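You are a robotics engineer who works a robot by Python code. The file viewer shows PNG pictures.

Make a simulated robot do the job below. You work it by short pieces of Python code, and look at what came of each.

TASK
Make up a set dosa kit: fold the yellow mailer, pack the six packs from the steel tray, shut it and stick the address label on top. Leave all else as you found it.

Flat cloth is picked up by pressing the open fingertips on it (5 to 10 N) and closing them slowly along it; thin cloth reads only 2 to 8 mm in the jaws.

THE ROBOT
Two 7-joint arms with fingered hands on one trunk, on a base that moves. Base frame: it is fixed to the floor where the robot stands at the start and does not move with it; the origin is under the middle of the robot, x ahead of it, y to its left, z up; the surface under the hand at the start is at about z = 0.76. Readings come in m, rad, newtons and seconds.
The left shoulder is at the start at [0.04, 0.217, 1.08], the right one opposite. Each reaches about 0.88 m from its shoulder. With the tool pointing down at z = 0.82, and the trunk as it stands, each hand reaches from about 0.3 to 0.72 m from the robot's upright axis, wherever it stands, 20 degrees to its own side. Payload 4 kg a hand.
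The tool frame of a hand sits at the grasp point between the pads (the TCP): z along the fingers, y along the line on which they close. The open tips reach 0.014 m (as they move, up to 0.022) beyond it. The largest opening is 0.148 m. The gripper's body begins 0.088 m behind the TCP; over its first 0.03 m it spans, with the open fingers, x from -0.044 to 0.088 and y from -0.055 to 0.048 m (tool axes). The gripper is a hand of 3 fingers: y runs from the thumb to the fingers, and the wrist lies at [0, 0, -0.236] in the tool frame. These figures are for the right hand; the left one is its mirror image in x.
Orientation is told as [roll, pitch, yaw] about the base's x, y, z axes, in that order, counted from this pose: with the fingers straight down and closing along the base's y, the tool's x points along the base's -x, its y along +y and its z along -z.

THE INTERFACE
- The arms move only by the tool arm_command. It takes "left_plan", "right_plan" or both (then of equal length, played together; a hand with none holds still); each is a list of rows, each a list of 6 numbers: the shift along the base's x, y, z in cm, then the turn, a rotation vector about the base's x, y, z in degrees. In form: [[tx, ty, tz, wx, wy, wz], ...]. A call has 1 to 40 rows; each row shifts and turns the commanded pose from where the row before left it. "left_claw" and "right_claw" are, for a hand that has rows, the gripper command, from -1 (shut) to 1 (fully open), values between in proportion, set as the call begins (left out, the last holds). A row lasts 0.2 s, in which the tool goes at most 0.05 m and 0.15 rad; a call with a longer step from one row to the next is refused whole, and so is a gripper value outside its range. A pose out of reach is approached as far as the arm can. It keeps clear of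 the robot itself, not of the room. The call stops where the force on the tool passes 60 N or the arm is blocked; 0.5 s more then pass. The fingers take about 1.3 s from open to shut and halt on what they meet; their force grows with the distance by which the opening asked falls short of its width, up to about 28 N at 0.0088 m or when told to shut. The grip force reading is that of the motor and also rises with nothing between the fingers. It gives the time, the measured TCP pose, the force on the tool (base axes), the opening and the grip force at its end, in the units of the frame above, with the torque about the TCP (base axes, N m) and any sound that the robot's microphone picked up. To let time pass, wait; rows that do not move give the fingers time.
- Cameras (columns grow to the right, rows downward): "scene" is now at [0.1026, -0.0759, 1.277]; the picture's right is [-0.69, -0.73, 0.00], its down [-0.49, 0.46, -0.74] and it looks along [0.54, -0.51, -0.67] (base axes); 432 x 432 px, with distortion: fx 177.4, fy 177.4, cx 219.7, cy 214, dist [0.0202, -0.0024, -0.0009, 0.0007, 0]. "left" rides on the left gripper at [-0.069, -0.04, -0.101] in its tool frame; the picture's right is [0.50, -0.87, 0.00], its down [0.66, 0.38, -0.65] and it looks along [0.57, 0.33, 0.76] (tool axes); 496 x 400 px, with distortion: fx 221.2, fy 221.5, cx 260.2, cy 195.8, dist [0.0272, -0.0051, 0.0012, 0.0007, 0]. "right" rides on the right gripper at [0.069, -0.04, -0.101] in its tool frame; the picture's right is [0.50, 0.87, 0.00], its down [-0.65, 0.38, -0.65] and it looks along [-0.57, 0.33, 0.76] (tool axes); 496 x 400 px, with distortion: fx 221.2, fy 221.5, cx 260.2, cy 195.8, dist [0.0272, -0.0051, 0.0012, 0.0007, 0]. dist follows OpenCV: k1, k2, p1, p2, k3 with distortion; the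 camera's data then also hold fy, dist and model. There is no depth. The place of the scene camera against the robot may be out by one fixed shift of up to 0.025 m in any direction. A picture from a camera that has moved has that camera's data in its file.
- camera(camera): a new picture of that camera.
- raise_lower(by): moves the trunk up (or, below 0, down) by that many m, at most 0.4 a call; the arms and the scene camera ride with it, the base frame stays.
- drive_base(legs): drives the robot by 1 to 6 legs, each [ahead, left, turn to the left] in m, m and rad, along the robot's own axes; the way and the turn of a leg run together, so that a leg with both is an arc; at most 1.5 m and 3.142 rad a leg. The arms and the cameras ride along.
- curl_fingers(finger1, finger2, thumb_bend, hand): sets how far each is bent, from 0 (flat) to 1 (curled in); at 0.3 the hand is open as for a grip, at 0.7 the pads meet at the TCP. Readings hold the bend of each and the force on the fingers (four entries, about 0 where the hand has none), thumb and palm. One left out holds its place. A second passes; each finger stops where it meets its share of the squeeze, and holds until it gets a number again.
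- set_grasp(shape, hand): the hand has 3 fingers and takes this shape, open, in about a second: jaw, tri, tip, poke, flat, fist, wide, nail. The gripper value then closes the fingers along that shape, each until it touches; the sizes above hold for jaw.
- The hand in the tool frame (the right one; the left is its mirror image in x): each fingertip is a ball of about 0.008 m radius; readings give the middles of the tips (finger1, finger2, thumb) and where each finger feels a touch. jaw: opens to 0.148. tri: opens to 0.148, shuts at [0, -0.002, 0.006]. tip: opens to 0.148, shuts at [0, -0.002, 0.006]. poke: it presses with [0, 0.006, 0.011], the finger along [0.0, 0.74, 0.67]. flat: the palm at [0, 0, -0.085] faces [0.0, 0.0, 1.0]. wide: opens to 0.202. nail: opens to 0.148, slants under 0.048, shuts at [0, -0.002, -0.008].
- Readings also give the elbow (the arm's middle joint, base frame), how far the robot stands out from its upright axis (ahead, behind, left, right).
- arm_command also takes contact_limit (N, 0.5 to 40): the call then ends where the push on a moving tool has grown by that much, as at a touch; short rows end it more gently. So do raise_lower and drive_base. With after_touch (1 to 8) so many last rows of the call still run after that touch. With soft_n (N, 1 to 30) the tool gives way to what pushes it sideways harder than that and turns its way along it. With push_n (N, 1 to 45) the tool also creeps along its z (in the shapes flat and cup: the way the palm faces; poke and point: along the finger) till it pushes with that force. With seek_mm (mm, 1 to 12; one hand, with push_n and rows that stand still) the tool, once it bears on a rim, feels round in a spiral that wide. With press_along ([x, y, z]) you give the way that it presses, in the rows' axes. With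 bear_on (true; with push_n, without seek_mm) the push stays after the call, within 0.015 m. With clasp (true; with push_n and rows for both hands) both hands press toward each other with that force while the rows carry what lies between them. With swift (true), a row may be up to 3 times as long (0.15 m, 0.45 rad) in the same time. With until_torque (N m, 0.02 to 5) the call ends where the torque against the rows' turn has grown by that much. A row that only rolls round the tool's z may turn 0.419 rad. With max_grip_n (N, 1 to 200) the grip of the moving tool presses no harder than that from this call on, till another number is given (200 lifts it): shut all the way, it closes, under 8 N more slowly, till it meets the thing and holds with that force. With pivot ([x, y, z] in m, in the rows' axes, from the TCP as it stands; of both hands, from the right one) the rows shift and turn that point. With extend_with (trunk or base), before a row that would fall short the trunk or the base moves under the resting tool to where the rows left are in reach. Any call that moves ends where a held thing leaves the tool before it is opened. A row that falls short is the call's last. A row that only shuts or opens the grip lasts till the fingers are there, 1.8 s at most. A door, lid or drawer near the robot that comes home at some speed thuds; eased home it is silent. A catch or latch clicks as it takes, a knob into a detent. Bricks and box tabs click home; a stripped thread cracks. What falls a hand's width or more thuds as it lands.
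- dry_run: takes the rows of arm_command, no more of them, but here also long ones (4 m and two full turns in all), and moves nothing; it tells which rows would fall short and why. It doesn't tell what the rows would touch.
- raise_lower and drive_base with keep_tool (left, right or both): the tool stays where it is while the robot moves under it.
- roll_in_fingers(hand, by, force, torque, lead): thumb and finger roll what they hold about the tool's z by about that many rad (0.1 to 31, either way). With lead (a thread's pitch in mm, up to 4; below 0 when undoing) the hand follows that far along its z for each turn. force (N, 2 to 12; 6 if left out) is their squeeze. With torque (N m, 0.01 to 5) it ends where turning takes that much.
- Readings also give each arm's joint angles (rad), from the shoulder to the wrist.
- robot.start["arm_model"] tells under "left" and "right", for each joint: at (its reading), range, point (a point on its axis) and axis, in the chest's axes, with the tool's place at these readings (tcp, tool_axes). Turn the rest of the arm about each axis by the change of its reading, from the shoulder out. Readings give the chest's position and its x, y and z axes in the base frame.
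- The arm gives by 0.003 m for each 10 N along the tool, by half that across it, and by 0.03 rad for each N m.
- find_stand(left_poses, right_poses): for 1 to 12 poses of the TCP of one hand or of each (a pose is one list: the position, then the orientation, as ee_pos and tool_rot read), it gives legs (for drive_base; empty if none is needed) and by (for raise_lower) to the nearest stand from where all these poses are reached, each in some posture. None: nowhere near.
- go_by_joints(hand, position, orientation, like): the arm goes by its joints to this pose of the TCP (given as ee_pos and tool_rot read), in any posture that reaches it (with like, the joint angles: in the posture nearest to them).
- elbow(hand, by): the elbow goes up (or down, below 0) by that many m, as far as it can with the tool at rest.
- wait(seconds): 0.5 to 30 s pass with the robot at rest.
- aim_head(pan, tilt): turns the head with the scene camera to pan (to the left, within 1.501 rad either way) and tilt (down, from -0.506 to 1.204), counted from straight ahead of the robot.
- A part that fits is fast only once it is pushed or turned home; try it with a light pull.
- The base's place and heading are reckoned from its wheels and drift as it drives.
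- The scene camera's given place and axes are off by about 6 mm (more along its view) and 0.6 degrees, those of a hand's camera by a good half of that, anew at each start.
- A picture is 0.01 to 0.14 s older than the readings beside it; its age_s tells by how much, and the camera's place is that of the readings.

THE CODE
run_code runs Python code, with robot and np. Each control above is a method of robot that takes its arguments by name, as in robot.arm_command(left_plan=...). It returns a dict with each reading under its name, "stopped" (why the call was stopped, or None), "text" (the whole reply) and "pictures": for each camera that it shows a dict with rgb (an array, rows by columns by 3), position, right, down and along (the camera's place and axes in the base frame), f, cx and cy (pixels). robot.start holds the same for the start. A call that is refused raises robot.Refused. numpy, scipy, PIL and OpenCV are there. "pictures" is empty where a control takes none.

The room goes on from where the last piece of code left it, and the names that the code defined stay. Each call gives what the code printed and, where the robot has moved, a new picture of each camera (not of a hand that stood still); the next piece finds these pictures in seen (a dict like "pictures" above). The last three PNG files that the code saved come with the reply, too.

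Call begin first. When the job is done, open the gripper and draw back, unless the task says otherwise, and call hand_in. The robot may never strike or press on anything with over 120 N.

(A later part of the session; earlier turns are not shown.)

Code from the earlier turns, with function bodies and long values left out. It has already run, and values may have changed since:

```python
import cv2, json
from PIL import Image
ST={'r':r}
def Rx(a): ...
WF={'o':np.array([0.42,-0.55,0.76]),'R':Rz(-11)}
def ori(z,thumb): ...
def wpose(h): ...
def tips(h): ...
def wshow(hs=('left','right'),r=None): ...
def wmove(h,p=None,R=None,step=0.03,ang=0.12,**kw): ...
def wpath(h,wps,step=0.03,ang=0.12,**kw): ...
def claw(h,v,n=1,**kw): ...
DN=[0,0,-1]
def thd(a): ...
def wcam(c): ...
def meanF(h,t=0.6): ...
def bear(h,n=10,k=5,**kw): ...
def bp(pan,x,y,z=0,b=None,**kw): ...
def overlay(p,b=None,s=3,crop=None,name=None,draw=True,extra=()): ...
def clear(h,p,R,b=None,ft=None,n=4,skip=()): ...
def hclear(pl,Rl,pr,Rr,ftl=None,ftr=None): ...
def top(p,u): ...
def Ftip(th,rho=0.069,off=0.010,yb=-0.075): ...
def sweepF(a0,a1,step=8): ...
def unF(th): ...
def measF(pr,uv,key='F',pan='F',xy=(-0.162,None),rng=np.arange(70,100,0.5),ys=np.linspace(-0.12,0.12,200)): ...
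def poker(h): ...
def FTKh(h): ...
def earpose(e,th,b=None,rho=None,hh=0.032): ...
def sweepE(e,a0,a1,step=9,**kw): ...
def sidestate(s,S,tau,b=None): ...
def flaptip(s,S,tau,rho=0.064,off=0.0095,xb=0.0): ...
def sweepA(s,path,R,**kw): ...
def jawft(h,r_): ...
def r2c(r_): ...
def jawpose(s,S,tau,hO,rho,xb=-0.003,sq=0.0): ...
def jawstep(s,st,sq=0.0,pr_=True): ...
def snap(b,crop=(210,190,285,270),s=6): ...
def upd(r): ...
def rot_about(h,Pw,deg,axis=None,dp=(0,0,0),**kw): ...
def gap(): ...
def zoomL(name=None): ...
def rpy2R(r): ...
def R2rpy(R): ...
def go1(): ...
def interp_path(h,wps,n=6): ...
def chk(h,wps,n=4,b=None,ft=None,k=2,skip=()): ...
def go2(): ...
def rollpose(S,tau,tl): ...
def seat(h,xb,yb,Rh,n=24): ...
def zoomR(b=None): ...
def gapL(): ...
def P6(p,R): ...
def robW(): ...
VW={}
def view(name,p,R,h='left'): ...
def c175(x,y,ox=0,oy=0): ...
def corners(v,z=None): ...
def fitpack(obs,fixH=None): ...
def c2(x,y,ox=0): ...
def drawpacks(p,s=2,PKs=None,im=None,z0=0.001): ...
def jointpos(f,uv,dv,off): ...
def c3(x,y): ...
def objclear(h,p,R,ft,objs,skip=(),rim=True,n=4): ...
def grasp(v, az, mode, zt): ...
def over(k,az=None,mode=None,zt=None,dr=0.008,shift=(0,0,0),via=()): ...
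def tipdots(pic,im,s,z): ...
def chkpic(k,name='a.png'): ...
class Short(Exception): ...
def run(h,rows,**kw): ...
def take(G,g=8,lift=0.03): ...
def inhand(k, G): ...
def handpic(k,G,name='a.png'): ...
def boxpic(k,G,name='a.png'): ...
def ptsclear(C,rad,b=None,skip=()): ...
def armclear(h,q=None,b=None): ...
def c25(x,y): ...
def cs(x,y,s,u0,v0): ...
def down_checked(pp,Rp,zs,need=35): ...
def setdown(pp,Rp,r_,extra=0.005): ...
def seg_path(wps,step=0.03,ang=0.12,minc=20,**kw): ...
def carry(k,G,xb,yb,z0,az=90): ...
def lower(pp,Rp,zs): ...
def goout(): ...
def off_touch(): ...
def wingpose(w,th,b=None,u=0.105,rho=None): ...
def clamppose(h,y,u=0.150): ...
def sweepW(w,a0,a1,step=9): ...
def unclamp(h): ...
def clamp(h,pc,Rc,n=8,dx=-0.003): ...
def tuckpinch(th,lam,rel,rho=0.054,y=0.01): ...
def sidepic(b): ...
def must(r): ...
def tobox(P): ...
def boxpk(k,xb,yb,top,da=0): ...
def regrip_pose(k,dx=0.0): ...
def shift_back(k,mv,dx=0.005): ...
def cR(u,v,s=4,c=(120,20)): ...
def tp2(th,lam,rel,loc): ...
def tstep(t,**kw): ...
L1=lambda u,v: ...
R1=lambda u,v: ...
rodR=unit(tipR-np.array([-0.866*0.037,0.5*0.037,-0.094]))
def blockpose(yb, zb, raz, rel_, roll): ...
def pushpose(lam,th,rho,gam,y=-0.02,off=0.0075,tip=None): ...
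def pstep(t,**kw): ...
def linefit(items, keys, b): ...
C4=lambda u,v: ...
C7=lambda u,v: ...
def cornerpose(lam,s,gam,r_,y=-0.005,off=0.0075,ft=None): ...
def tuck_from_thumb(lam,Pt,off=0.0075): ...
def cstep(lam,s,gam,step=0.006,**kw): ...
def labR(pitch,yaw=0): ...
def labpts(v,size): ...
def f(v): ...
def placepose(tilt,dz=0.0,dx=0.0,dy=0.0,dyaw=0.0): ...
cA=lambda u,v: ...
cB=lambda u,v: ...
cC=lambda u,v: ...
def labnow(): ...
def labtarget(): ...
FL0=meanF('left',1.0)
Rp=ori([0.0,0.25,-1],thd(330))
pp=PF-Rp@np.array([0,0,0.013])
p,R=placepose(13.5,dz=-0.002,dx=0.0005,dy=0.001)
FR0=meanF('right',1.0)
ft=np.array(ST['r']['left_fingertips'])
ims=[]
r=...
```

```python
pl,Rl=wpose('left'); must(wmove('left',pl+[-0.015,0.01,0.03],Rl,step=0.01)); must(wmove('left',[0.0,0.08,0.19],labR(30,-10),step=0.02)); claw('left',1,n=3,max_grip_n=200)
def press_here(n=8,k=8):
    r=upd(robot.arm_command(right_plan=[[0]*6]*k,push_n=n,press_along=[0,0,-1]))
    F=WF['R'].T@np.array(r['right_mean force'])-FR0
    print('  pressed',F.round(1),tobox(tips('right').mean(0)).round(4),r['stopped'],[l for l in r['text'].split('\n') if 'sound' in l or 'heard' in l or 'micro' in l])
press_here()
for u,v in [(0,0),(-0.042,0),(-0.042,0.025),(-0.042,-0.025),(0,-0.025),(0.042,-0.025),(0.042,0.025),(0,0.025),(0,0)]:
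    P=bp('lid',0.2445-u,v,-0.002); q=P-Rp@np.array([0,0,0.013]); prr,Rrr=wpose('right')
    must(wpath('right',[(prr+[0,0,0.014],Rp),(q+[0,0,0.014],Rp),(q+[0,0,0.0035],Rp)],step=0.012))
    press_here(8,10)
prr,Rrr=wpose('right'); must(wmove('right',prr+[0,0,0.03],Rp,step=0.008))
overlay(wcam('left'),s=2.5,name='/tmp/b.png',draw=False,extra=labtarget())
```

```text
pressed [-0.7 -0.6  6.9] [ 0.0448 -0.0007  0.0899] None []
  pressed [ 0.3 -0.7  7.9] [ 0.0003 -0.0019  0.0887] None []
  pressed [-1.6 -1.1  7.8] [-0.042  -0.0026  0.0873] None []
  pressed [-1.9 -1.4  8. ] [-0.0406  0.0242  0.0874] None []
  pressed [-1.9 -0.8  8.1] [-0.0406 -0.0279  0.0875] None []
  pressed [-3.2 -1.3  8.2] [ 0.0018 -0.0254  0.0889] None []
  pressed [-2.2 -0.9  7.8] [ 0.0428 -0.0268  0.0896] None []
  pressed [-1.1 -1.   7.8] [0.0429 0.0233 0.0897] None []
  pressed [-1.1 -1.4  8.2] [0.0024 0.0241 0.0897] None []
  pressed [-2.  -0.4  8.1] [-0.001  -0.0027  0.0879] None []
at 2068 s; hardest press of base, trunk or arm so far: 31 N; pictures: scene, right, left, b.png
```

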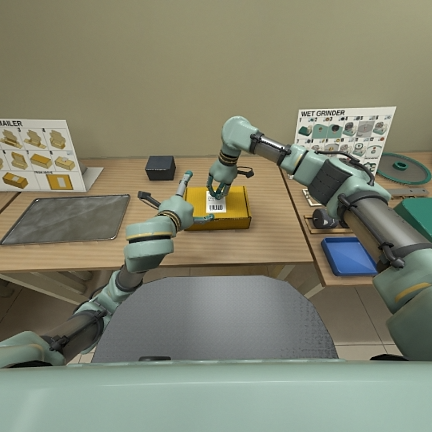

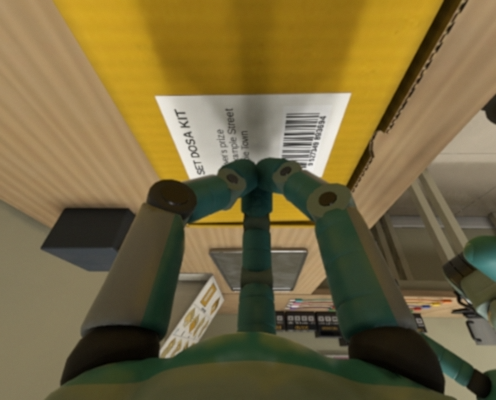

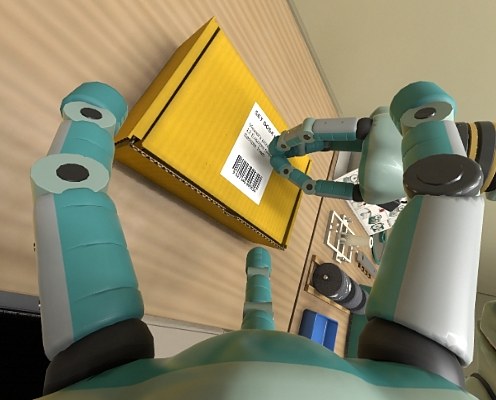

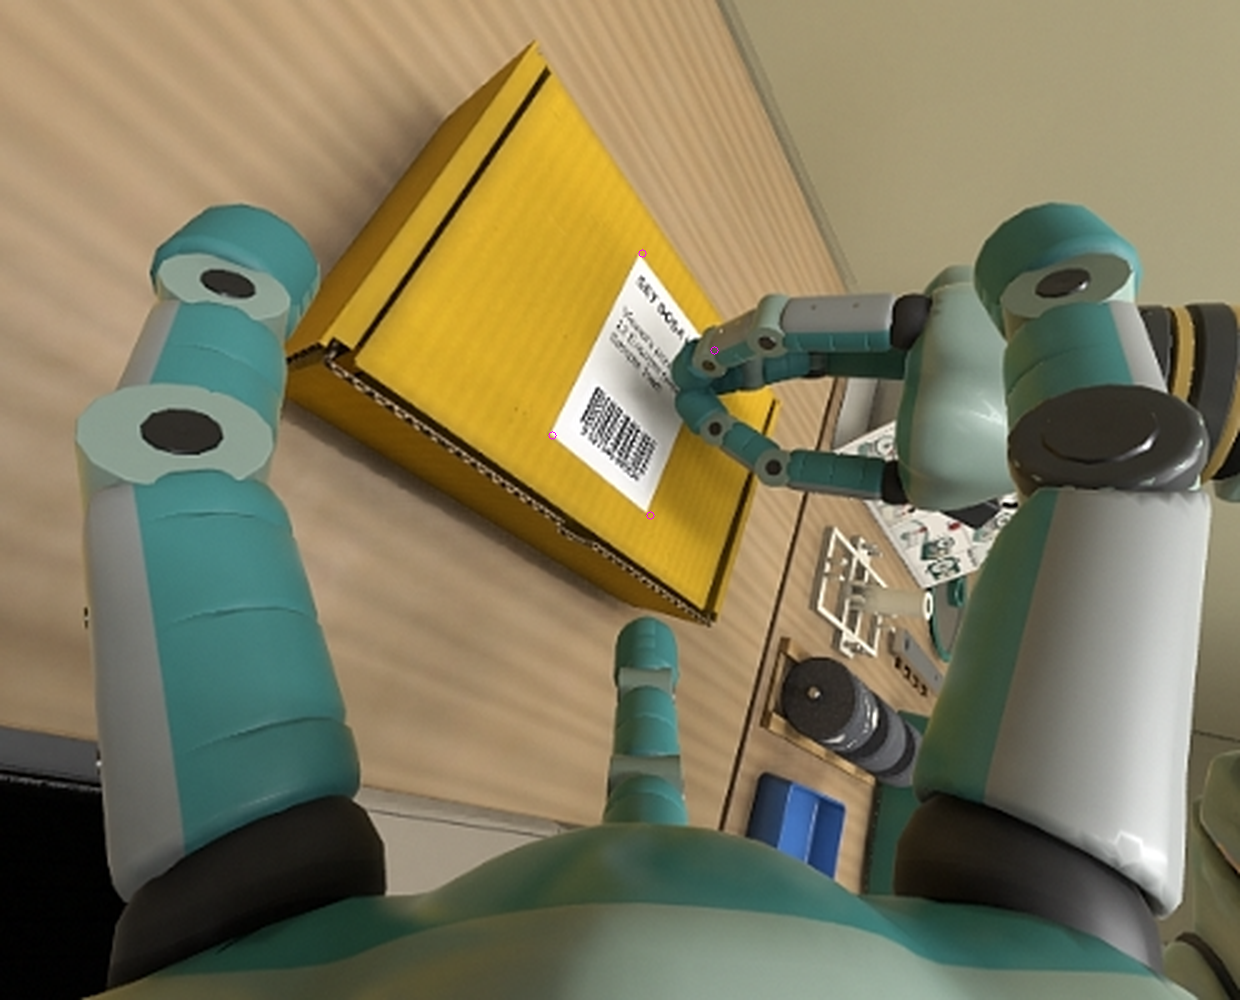

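```python
prr,Rrr=wpose('right'); Rq=Rx(-6)@ori(DN,thd(331)); must(wmove('right',prr+[0,-0.09,0.04],Rq,step=0.02)); claw('right',1,n=3,max_grip_n=200); poker('right')
TIPR=np.array([-0.0972,0.0558,-0.014]); P=bp('lid',0.2445,0.012,-0.002); q=P+[0,0,0.008]-Rq@TIPR
print('rod',(Rq@rodR).round(2),clear('right',q,Rq,n=5),hclear(*wpose('left'),q,Rq))
must(wpath('right',[(q+[0,0,0.03],Rq),(q+[0,0,0.006],Rq)],step=0.012)); FR0=meanF('right',1.0)
VW['k0']=wcam('left')
r=upd(robot.arm_command(right_plan=[[0]*6]*10,push_n=3,press_along=[0,0,-1])); print((WF['R'].T@np.array(r['right_mean force'])-FR0).round(1),tobox(tips('right')[1]).round(4),r['right_finger forces'])
dv=WF['R']@np.array([0,-0.15,0])
for i in range(3):
    r=upd(robot.arm_command(right_plan=[list(dv)+[0,0,0]]*5,push_n=3,press_along=[0,0,-1])); print((meanF('right',0.6)-FR0).round(1),tobox(tips('right')[1]).round(4),r['stopped'])
prr,Rrr=wpose('right'); must(wmove('right',prr+[0,0,0.03],Rq,step=0.008))
VW['k1']=wcam('left')
Image.fromarray(np.hstack([overlay(VW[k],s=4,crop=(110,10,320,260),draw=False,extra=labtarget()) for k in ('k0','k1')])).save('/tmp/a.png')
```

```text
[[0.0159, 0.0093, -0.0324], [-0.0978, 0.0568, -0.0138], [0.0002, 0.0208, -0.0288]]
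rod [-0.    0.61 -0.79] f2T-lid:1 f2m-lid:7 thT-lid:27 thm-lid:27 f1T-IR:32 (110, 'thT', 'wrist')
[-0.1  0.1  0.9] [-0.0006  0.0111  0.0856] [0.1, 2.4, 0.0, 0.1, 0.1, 0.1]
[-1.   1.5  2.6] [0.0005 0.0042 0.085 ] None
[-0.6 -0.2  1.8] [ 0.0057 -0.0013  0.0856] None
[ 0.3 -0.1  2. ] [-0.0004 -0.0085  0.0846] None
at 2093 s; hardest press of base, trunk or arm so far: 31 N; pictures: scene, right, a.png
```

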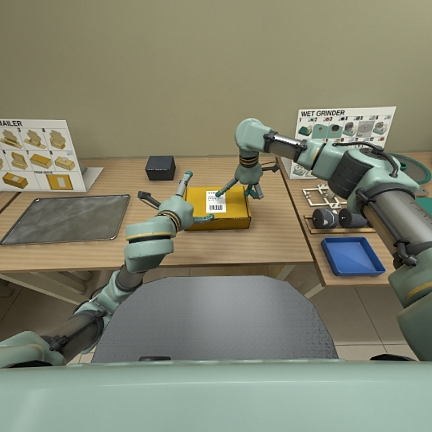

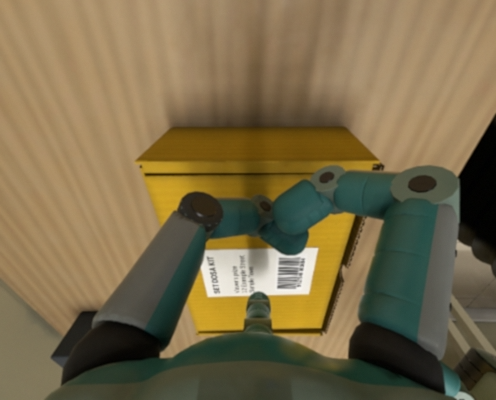

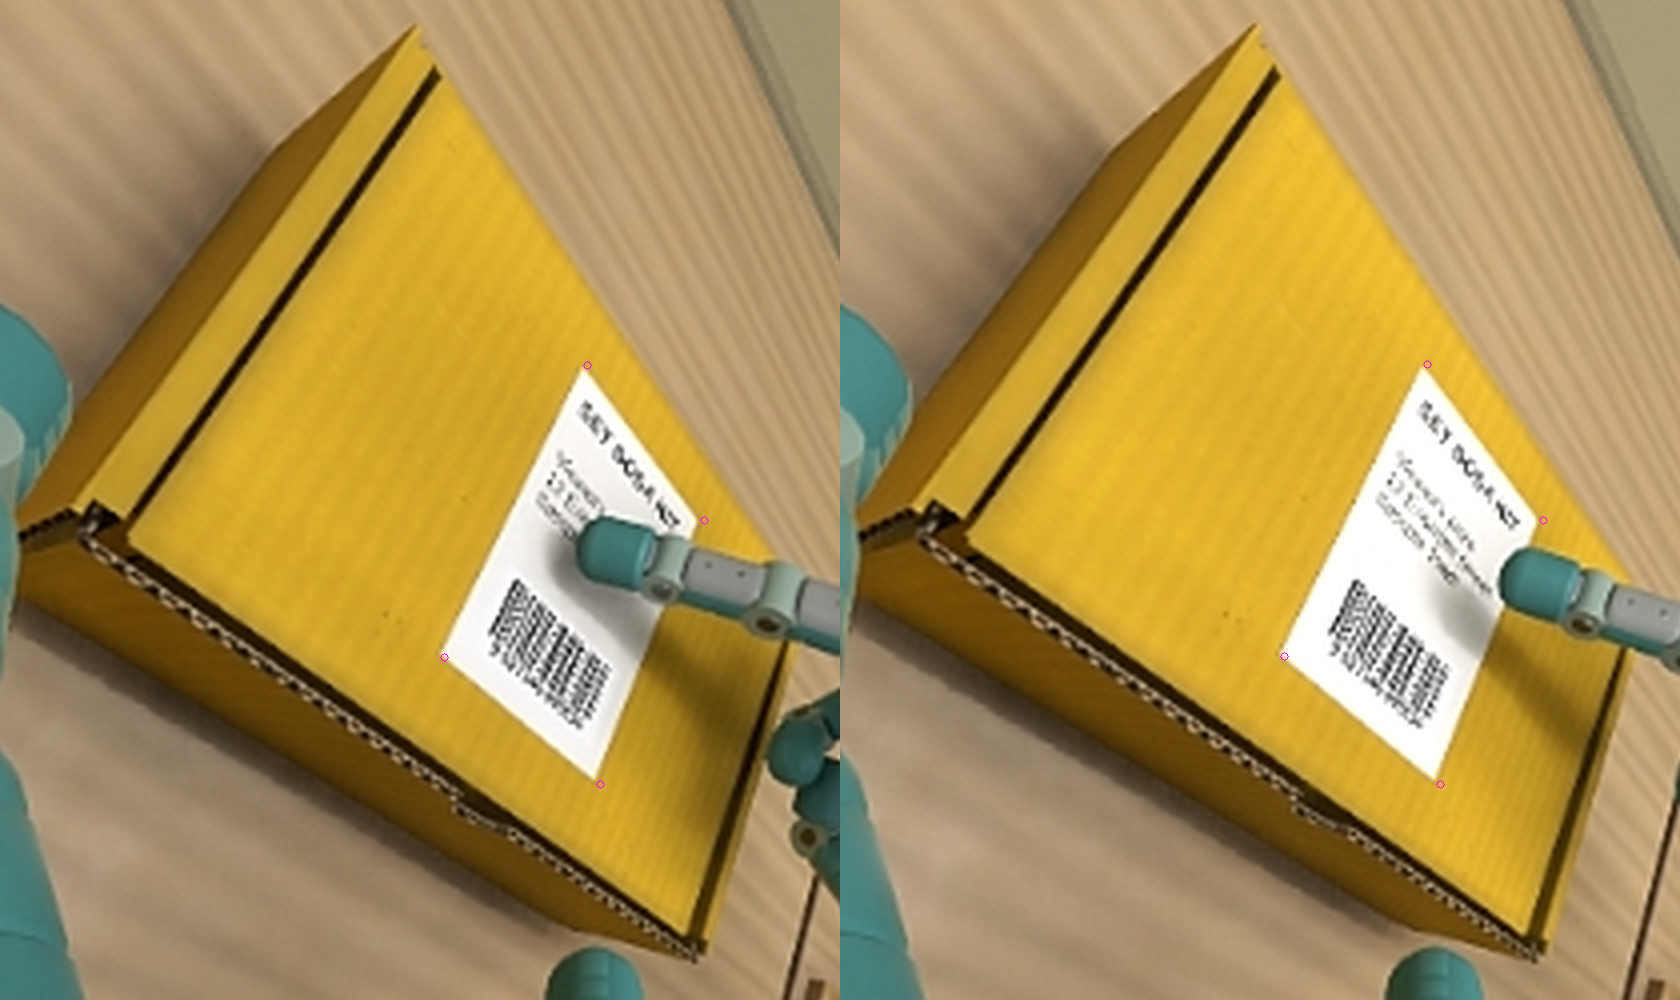

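```python
prr,Rrr=wpose('right'); must(wmove('right',prr+[0,0.02,0.05],Rq,step=0.02))
upd(robot.set_grasp(hand='right',shape='jaw')); claw('right',-1,n=7,max_grip_n=15); print(ST['r']['right_fingertips'])
P=bp('lid',0.2445-0.012,0,-0.002); q=P-Rp@np.array([0,0,0.013])
must(wpath('right',[(q+[0,0,0.04],Rp),(q+[0,0,0.006],Rp)],step=0.015)); FR0=meanF('right',1.0)
press_here(8,6); press_here(14,12)
press_here(6,6)
dv=WF['R']@np.array([-0.2,0,0])
for i in range(4):
    r=upd(robot.arm_command(right_plan=[list(dv)+[0,0,0]]*5,push_n=6,press_along=[0,0,-1])); print((WF['R'].T@np.array(r['right_contact_force'])-FR0).round(1),(meanF('right',0.6)-FR0).round(1),tobox(tips('right').mean(0)).round(4),r['stopped'])
prr,Rrr=wpose('right'); must(wmove('right',prr+[0,0,0.03],Rp,step=0.008)); must(wmove('right',prr+[0.03,-0.13,0.13],Rp,step=0.025)); claw('right',1,n=5,max_grip_n=200)
VW['k2']=wcam('left')
Image.fromarray(np.hstack([overlay(VW[k],s=4,crop=(110,10,320,260),draw=False,extra=labtarget()) for k in ('k1','k2')])).save('/tmp/a.png')
```

```text
[[0.0065, 0.0032, 0.0065], [-0.006, 0.0029, 0.0054], [0.0004, -0.0069, 0.006]]
  pressed [-1.3 -0.7  5.7] [ 0.0118 -0.0008  0.0888] None []
  pressed [-3.7 -1.7 13.3] [ 0.0122 -0.0008  0.0887] None []
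  pressed [-1.2 -1.   8. ] [ 0.0122 -0.0004  0.0888] None []
[1.4 0.4 5.2] [1.9 0.  5.8] [ 0.0038 -0.0002  0.0898] None
[1.7 0.9 5. ] [ 2.2 -0.1  6. ] [-0.0058 -0.0003  0.0888] None
[ 2.5 -0.6  8. ] [2.6 0.1 7.7] [-0.017   0.0002  0.0889] None
[ 2.6 -0.   6.8] [1.9 0.3 6.2] [-0.0268 -0.0008  0.0892] None
at 2124 s; hardest press of base, trunk or arm so far: 31 N; pictures: scene, right, a.png
```

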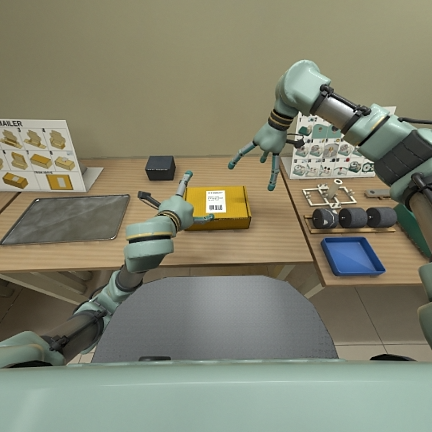

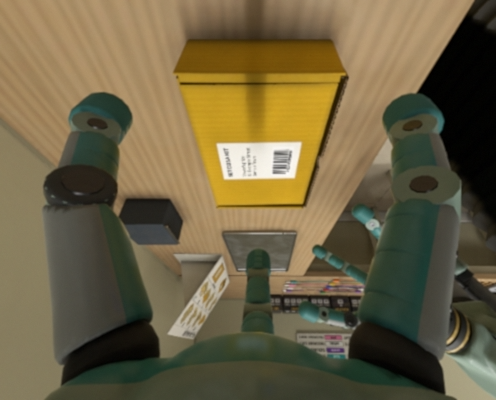

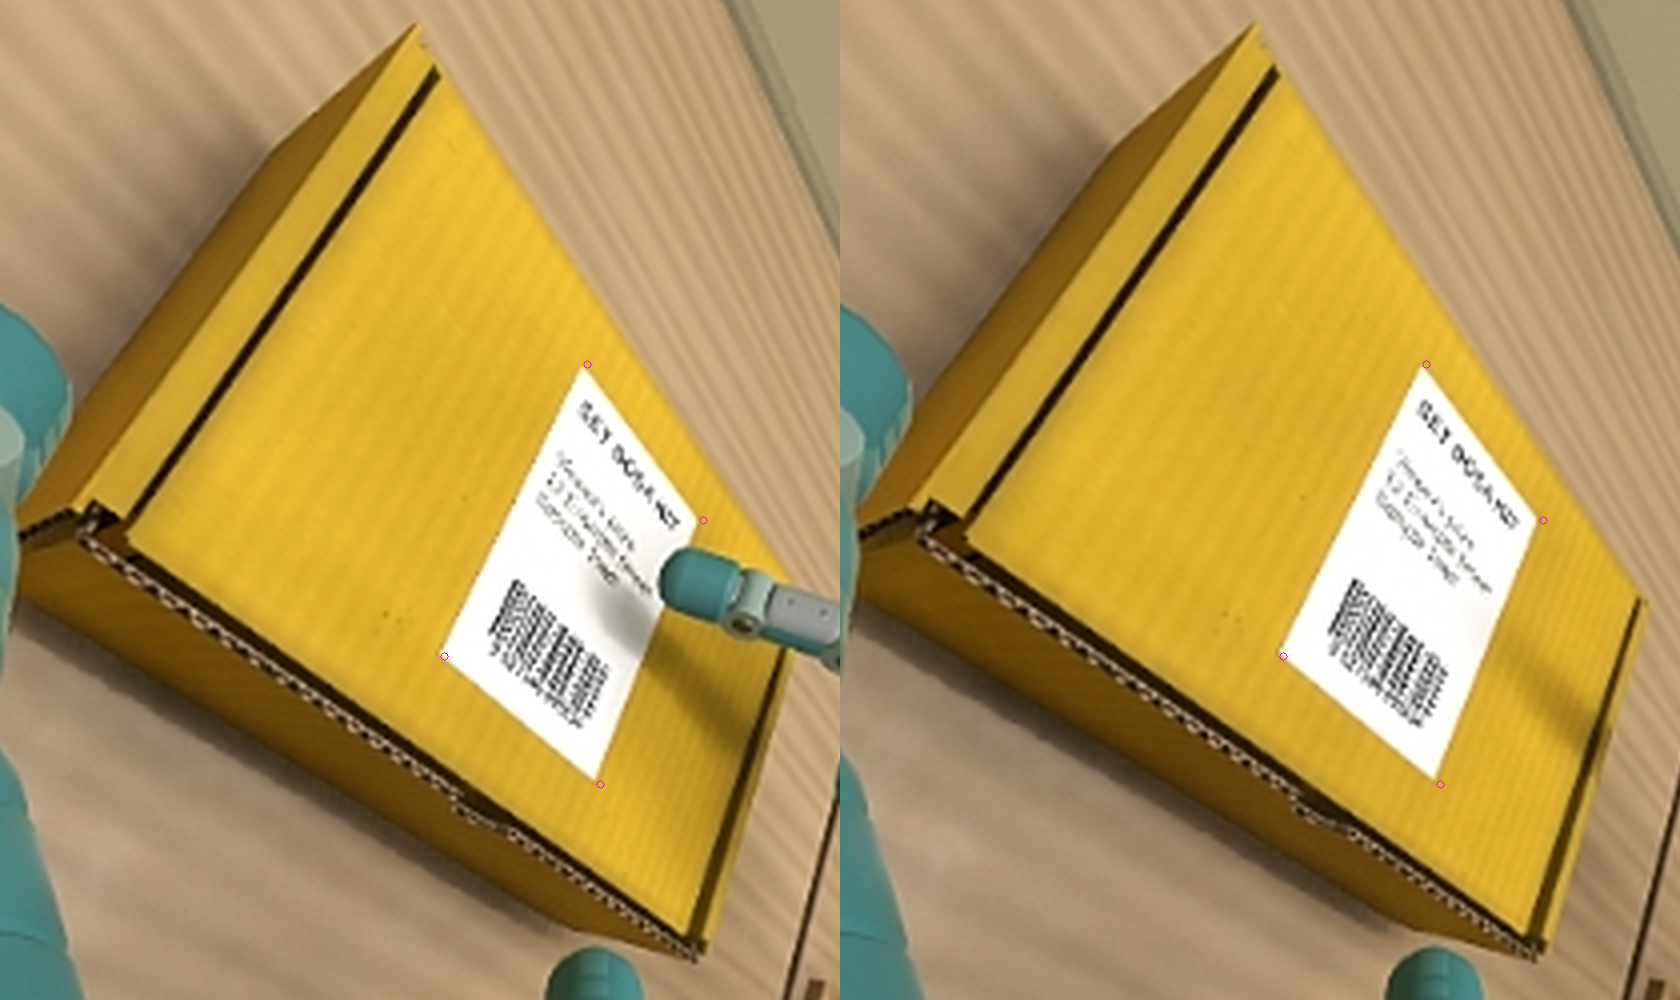

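```python
upd(robot.wait(seconds=30)); VW['k3']=wcam('left'); VW['k4']=wcam('right')
Image.fromarray(np.hstack([overlay(VW[k],s=4,crop=(110,10,320,260),draw=False) for k in ('k2','k3')])).save('/tmp/a.png')
overlay(VW['k4'],s=6,crop=(165,30,360,215),draw=False,name='/tmp/b.png')
print([(k,v['position'].round(2).tolist(),v['along'].round(2).tolist()) for k,v in VW.items() if v['position'][1]>0.45])
```

```text
[('v1', [0.09, 0.55, 0.27], [0.0, -0.66, -0.75]), ('v2', [0.07, 0.71, 0.27], [-0.0, -0.66, -0.75]), ('v3', [-0.02, 0.66, 0.25], [0.66, 0.0, -0.75]), ('v4', [-0.02, 0.48, 0.25], [0.66, 0.01, -0.75]), ('v5', [0.02, 0.53, 0.25], [0.28, 0.59, -0.75]), ('v6', [0.03, 0.81, 0.26], [0.33, -0.57, -0.75])]
at 2154 s; hardest press of base, trunk or arm so far: 31 N; pictures: scene, a.png, b.png
```

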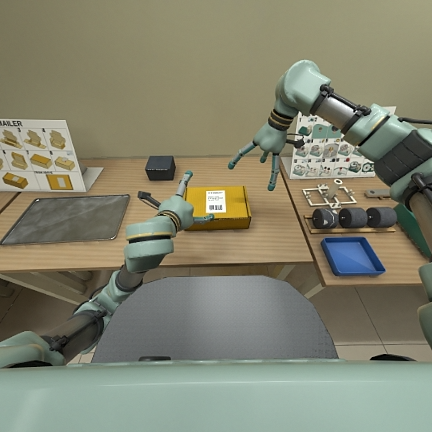

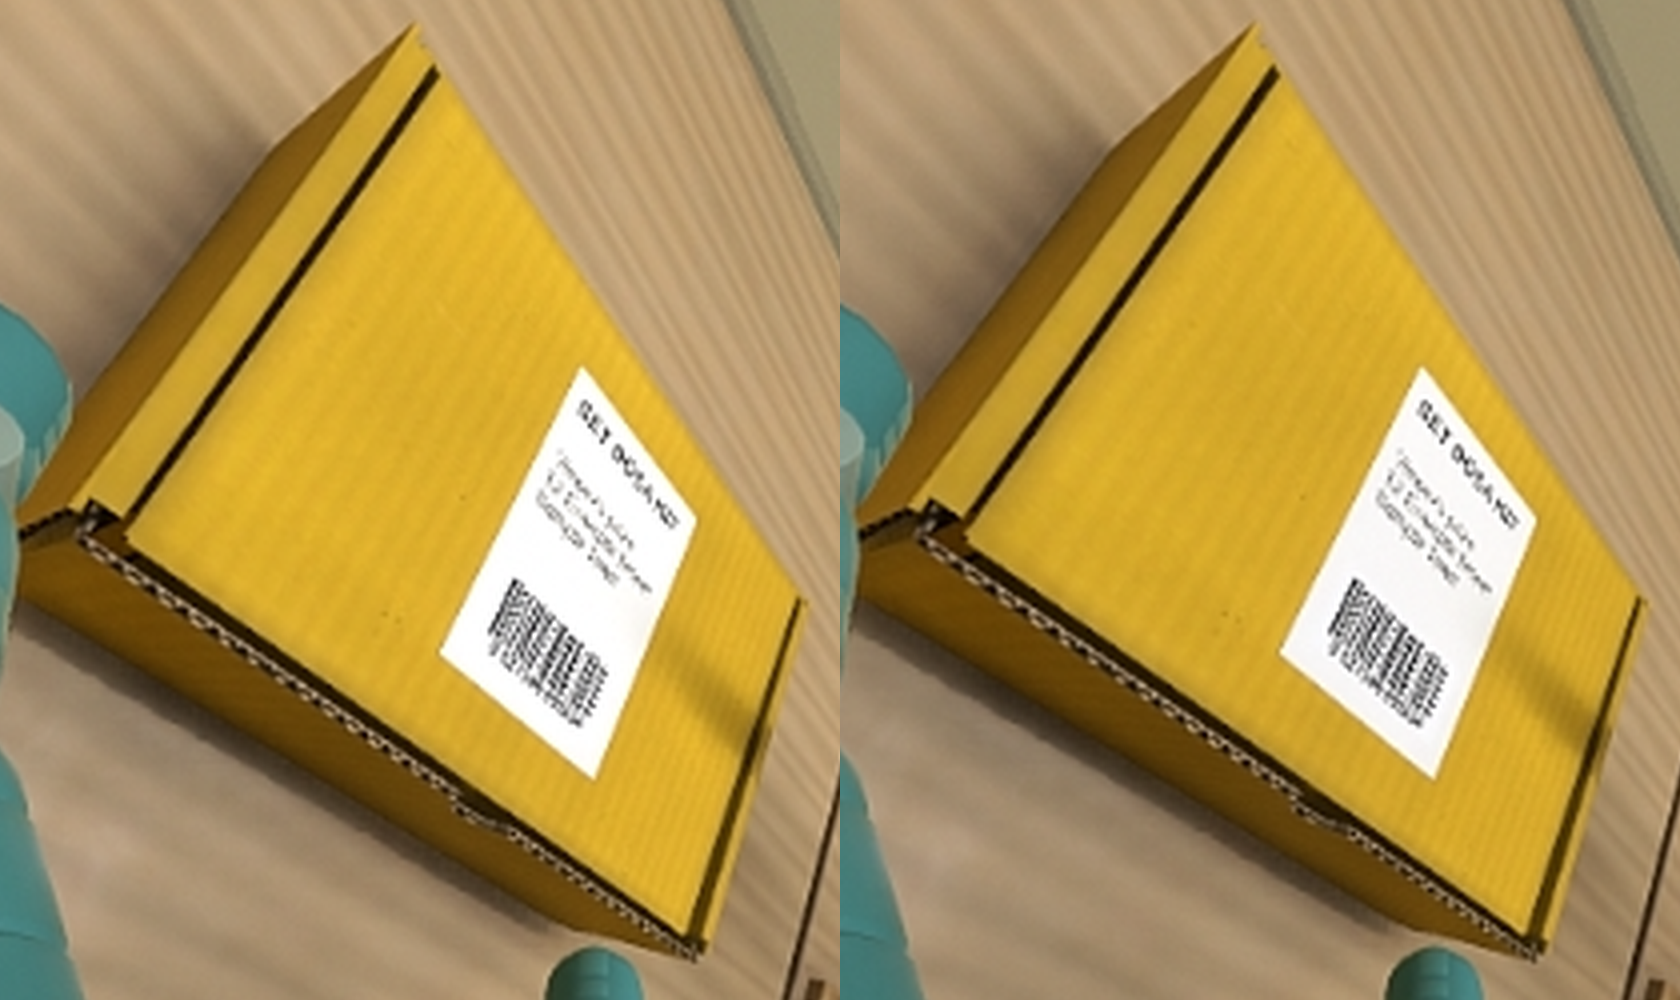

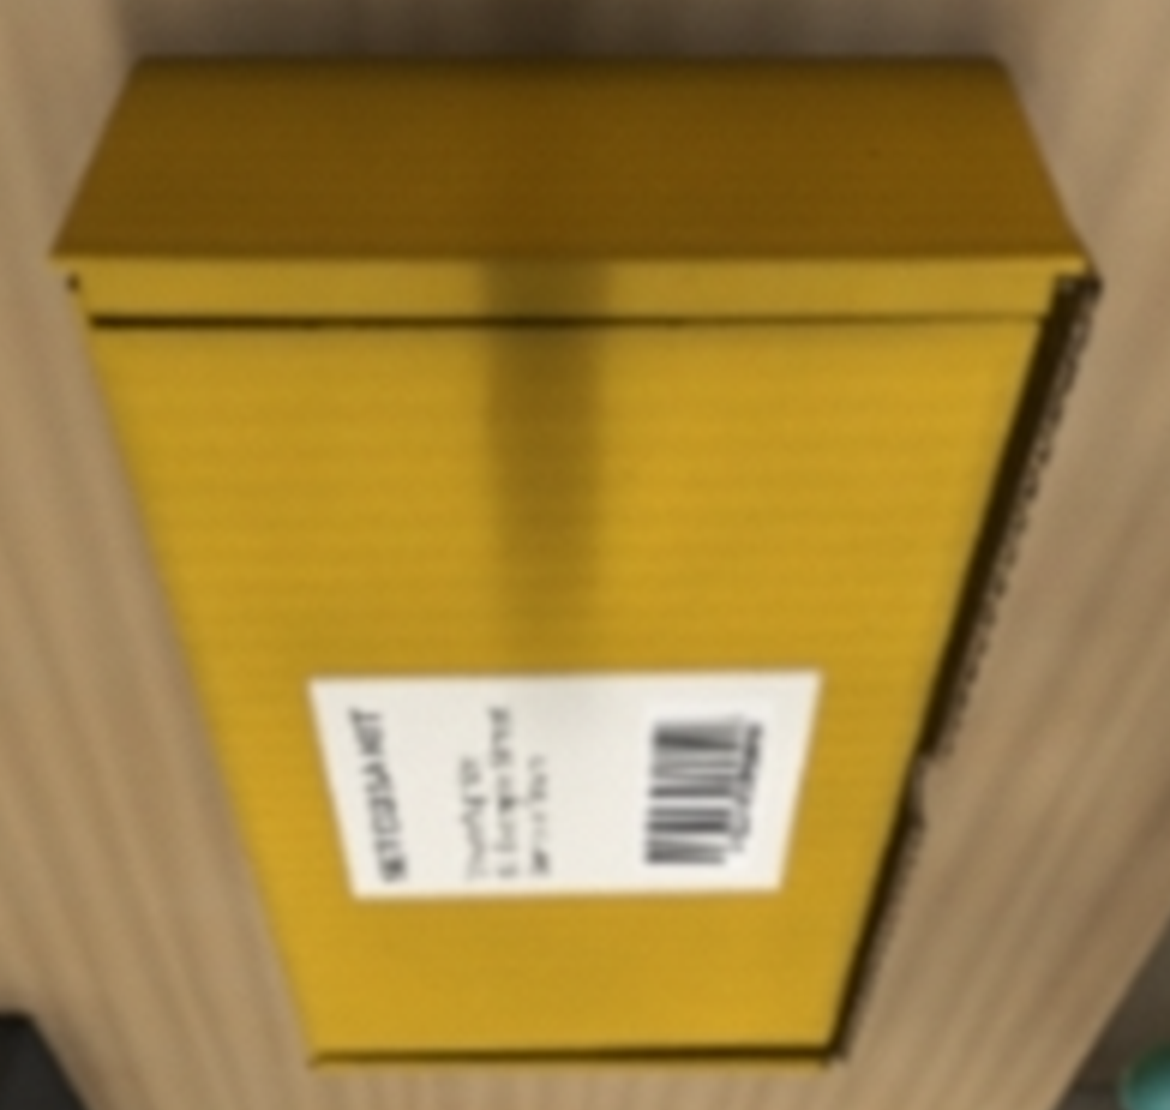

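```python
src=np.float32([(92,328),(1040,322),(830,1046),(311,1053)]); dst=np.float32([(0.0815,-0.1175),(-0.0815,-0.1175),(-0.0815,0.1175),(0.0815,0.1175)])
Hm=cv2.getPerspectiveTransform(src,dst); c=cv2.perspectiveTransform(np.float32([[(307,680),(824,671),(779,888),(353,898)]]),Hm)[0]
print((c*1000).round(1),'centre mm',(c.mean(0)*1000).round(1),'yaw',np.degrees(np.arctan2(*((c[0]+c[3]-c[1]-c[2])[::-1]))).round(1))
pl,Rl=wpose('left'); must(wmove('left',[0.03,0.25,0.24],labR(35),step=0.03))
print(view('card',[0.13,0.55,0.22],labR(20,60)))
overlay(VW['card'],s=2.8,draw=False,name='/tmp/a.png') if 'card' in VW else None
```

```text
[[ 57.8 -37.2]
 [-56.  -38.4]
 [-55.5  37.8]
 [ 58.   39.9]] centre mm [1.  0.5] yaw 0.8
True
at 2159 s; hardest press of base, trunk or arm so far: 31 N; pictures: scene, left, a.png
```

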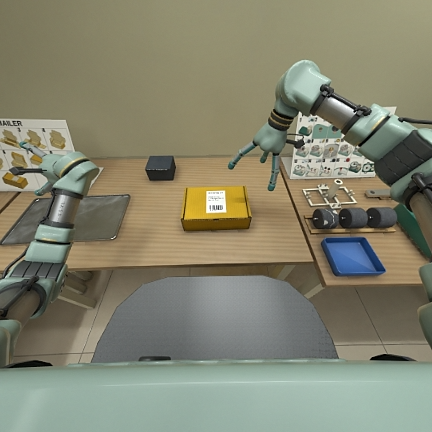

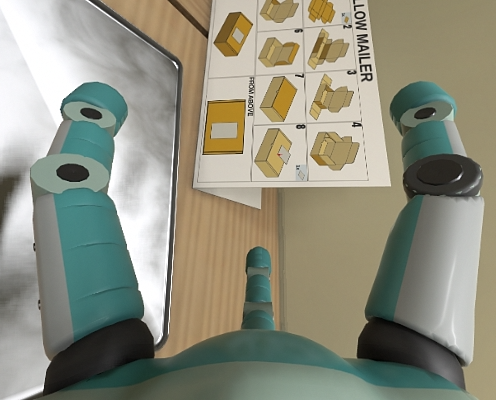

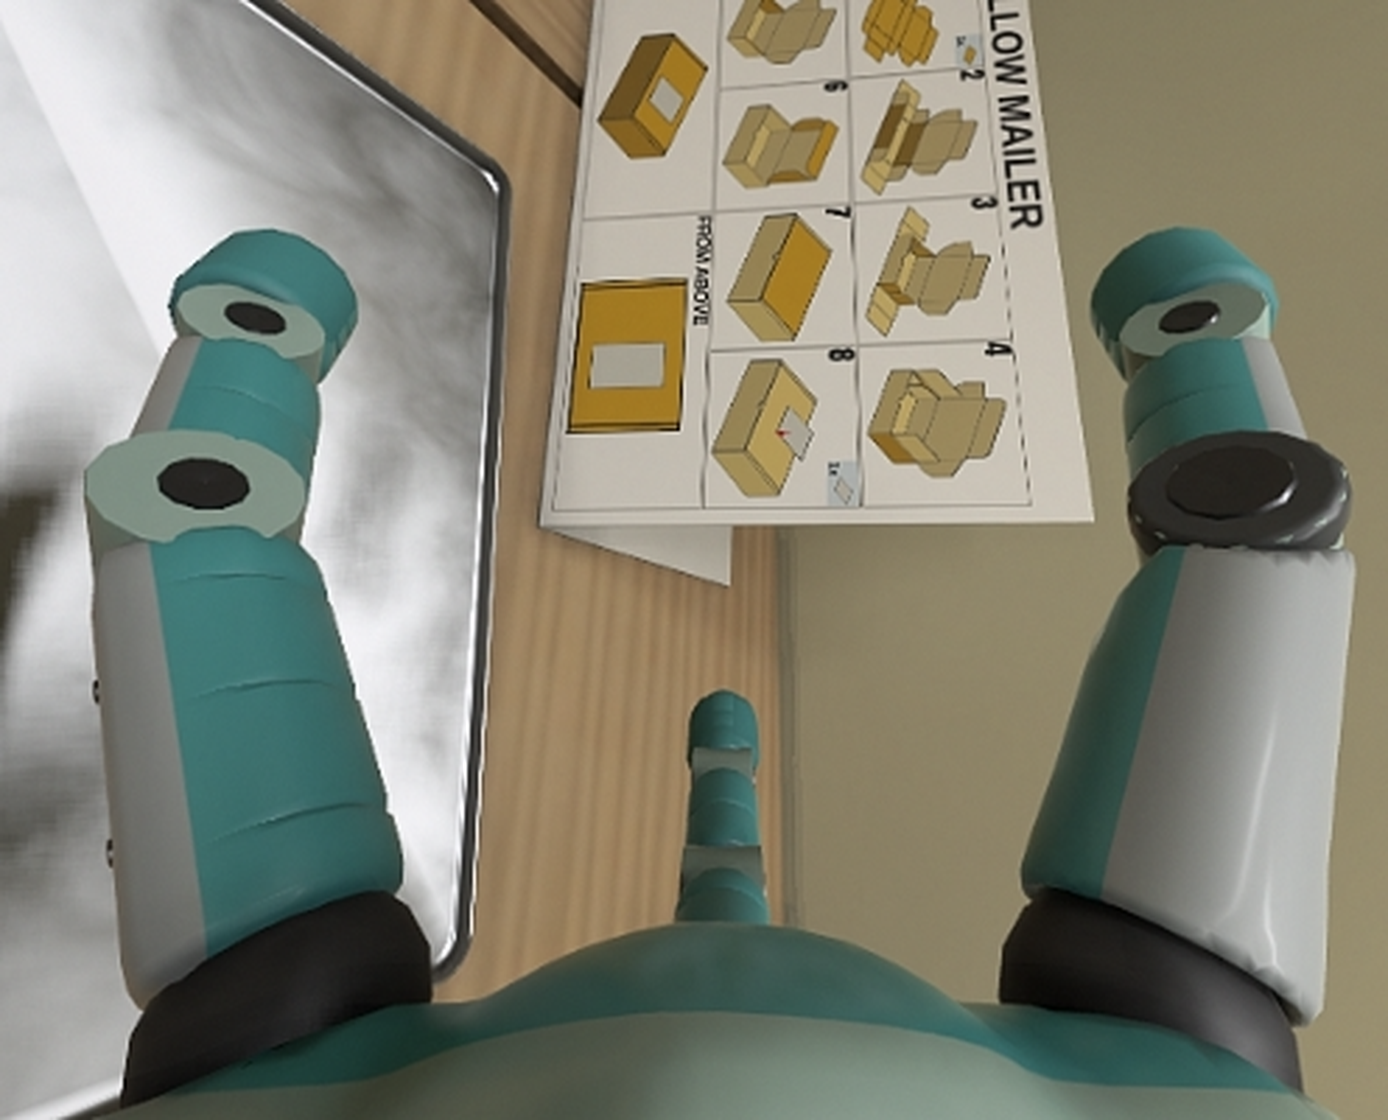

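```python
must(wmove('left',[0.0,0.33,0.27],labR(40,0),step=0.03,left_claw=1))
prr,Rrr=wpose('right'); must(wmove('right',[0.0,-0.27,0.29],Rrr,step=0.03,right_claw=1))
r=upd(robot.raise_lower(by=0.08)); upd(robot.wait(seconds=3)); wshow()
overlay(wcam('scene'),s=3.2,crop=(0,110,432,300),draw=False,name='/tmp/a.png')
```

```text
left W [-3.000e-01  3.271e+02  3.519e+02] z [ 0.77  0.   -0.64] th [0.64 0.   0.77] F [-0.9  0.   0.3] w 0.1473 ff [0.0, 0.0, 0.0, 0.0, 0.0] q [0.51, 0.75, 0.02, 2.48, 1.68, -2.44, -1.61]
right W [   0.9 -272.   369.9] z [-0.    0.24 -0.97] th [ 0.87 -0.48 -0.12] F [0.3 0.7 0.4] w 0.1467 ff [0.1, 0.0, 0.1, 0.0, 0.1] q [1.6, 0.95, -1.27, 1.76, 2.53, -2.1, -1.05]
   left_mean force : [-0.08, 0.01, -0.06]
   right_mean force : [0.21, 0.07, -0.06]
   hardest press of base, trunk or arm so far : 31 N
at 2169 s; hardest press of base, trunk or arm so far: 31 N; pictures: scene, right, left, a.png
```

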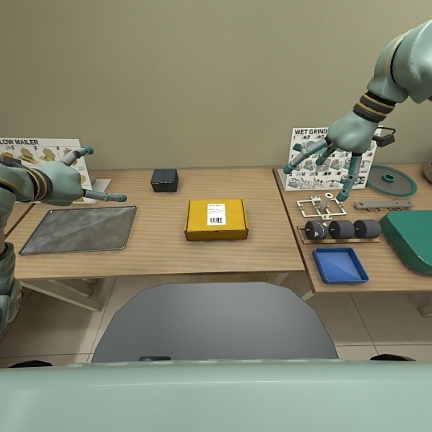

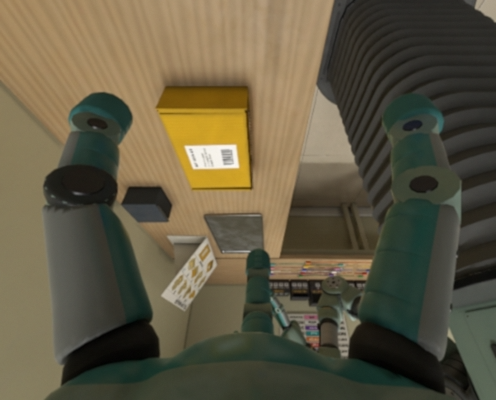

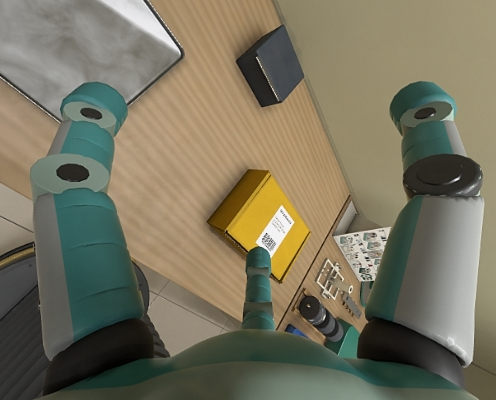

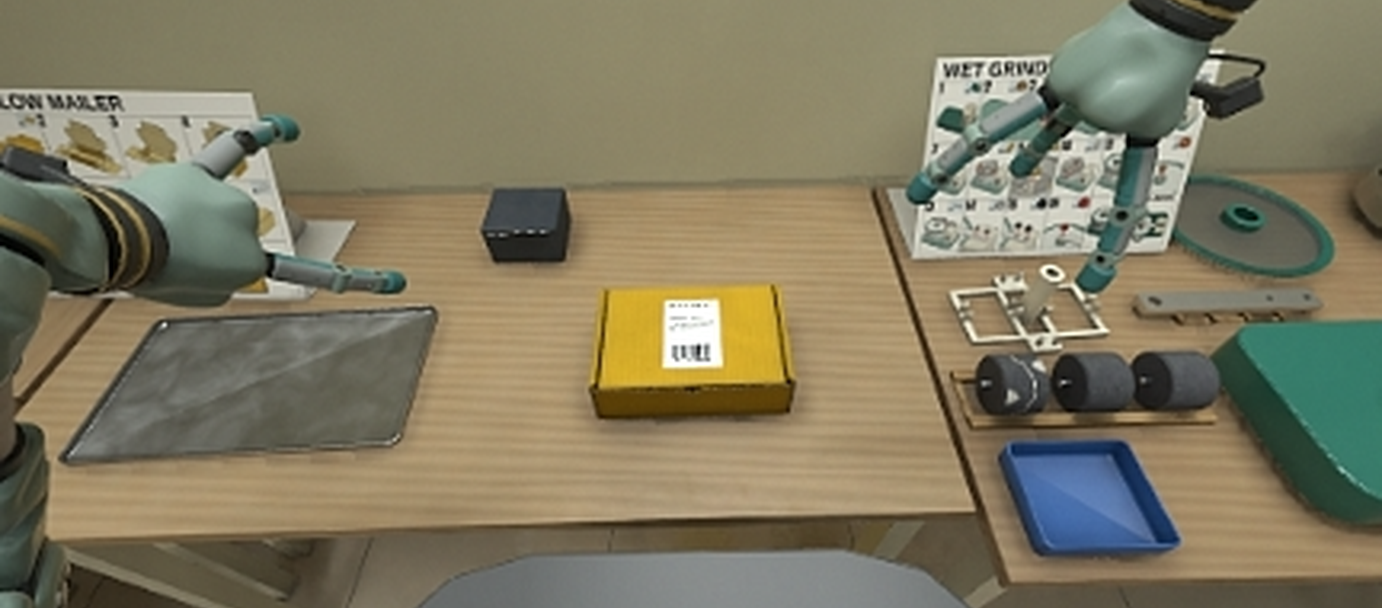

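Request:
hand_in()

```text
Handed in.
```

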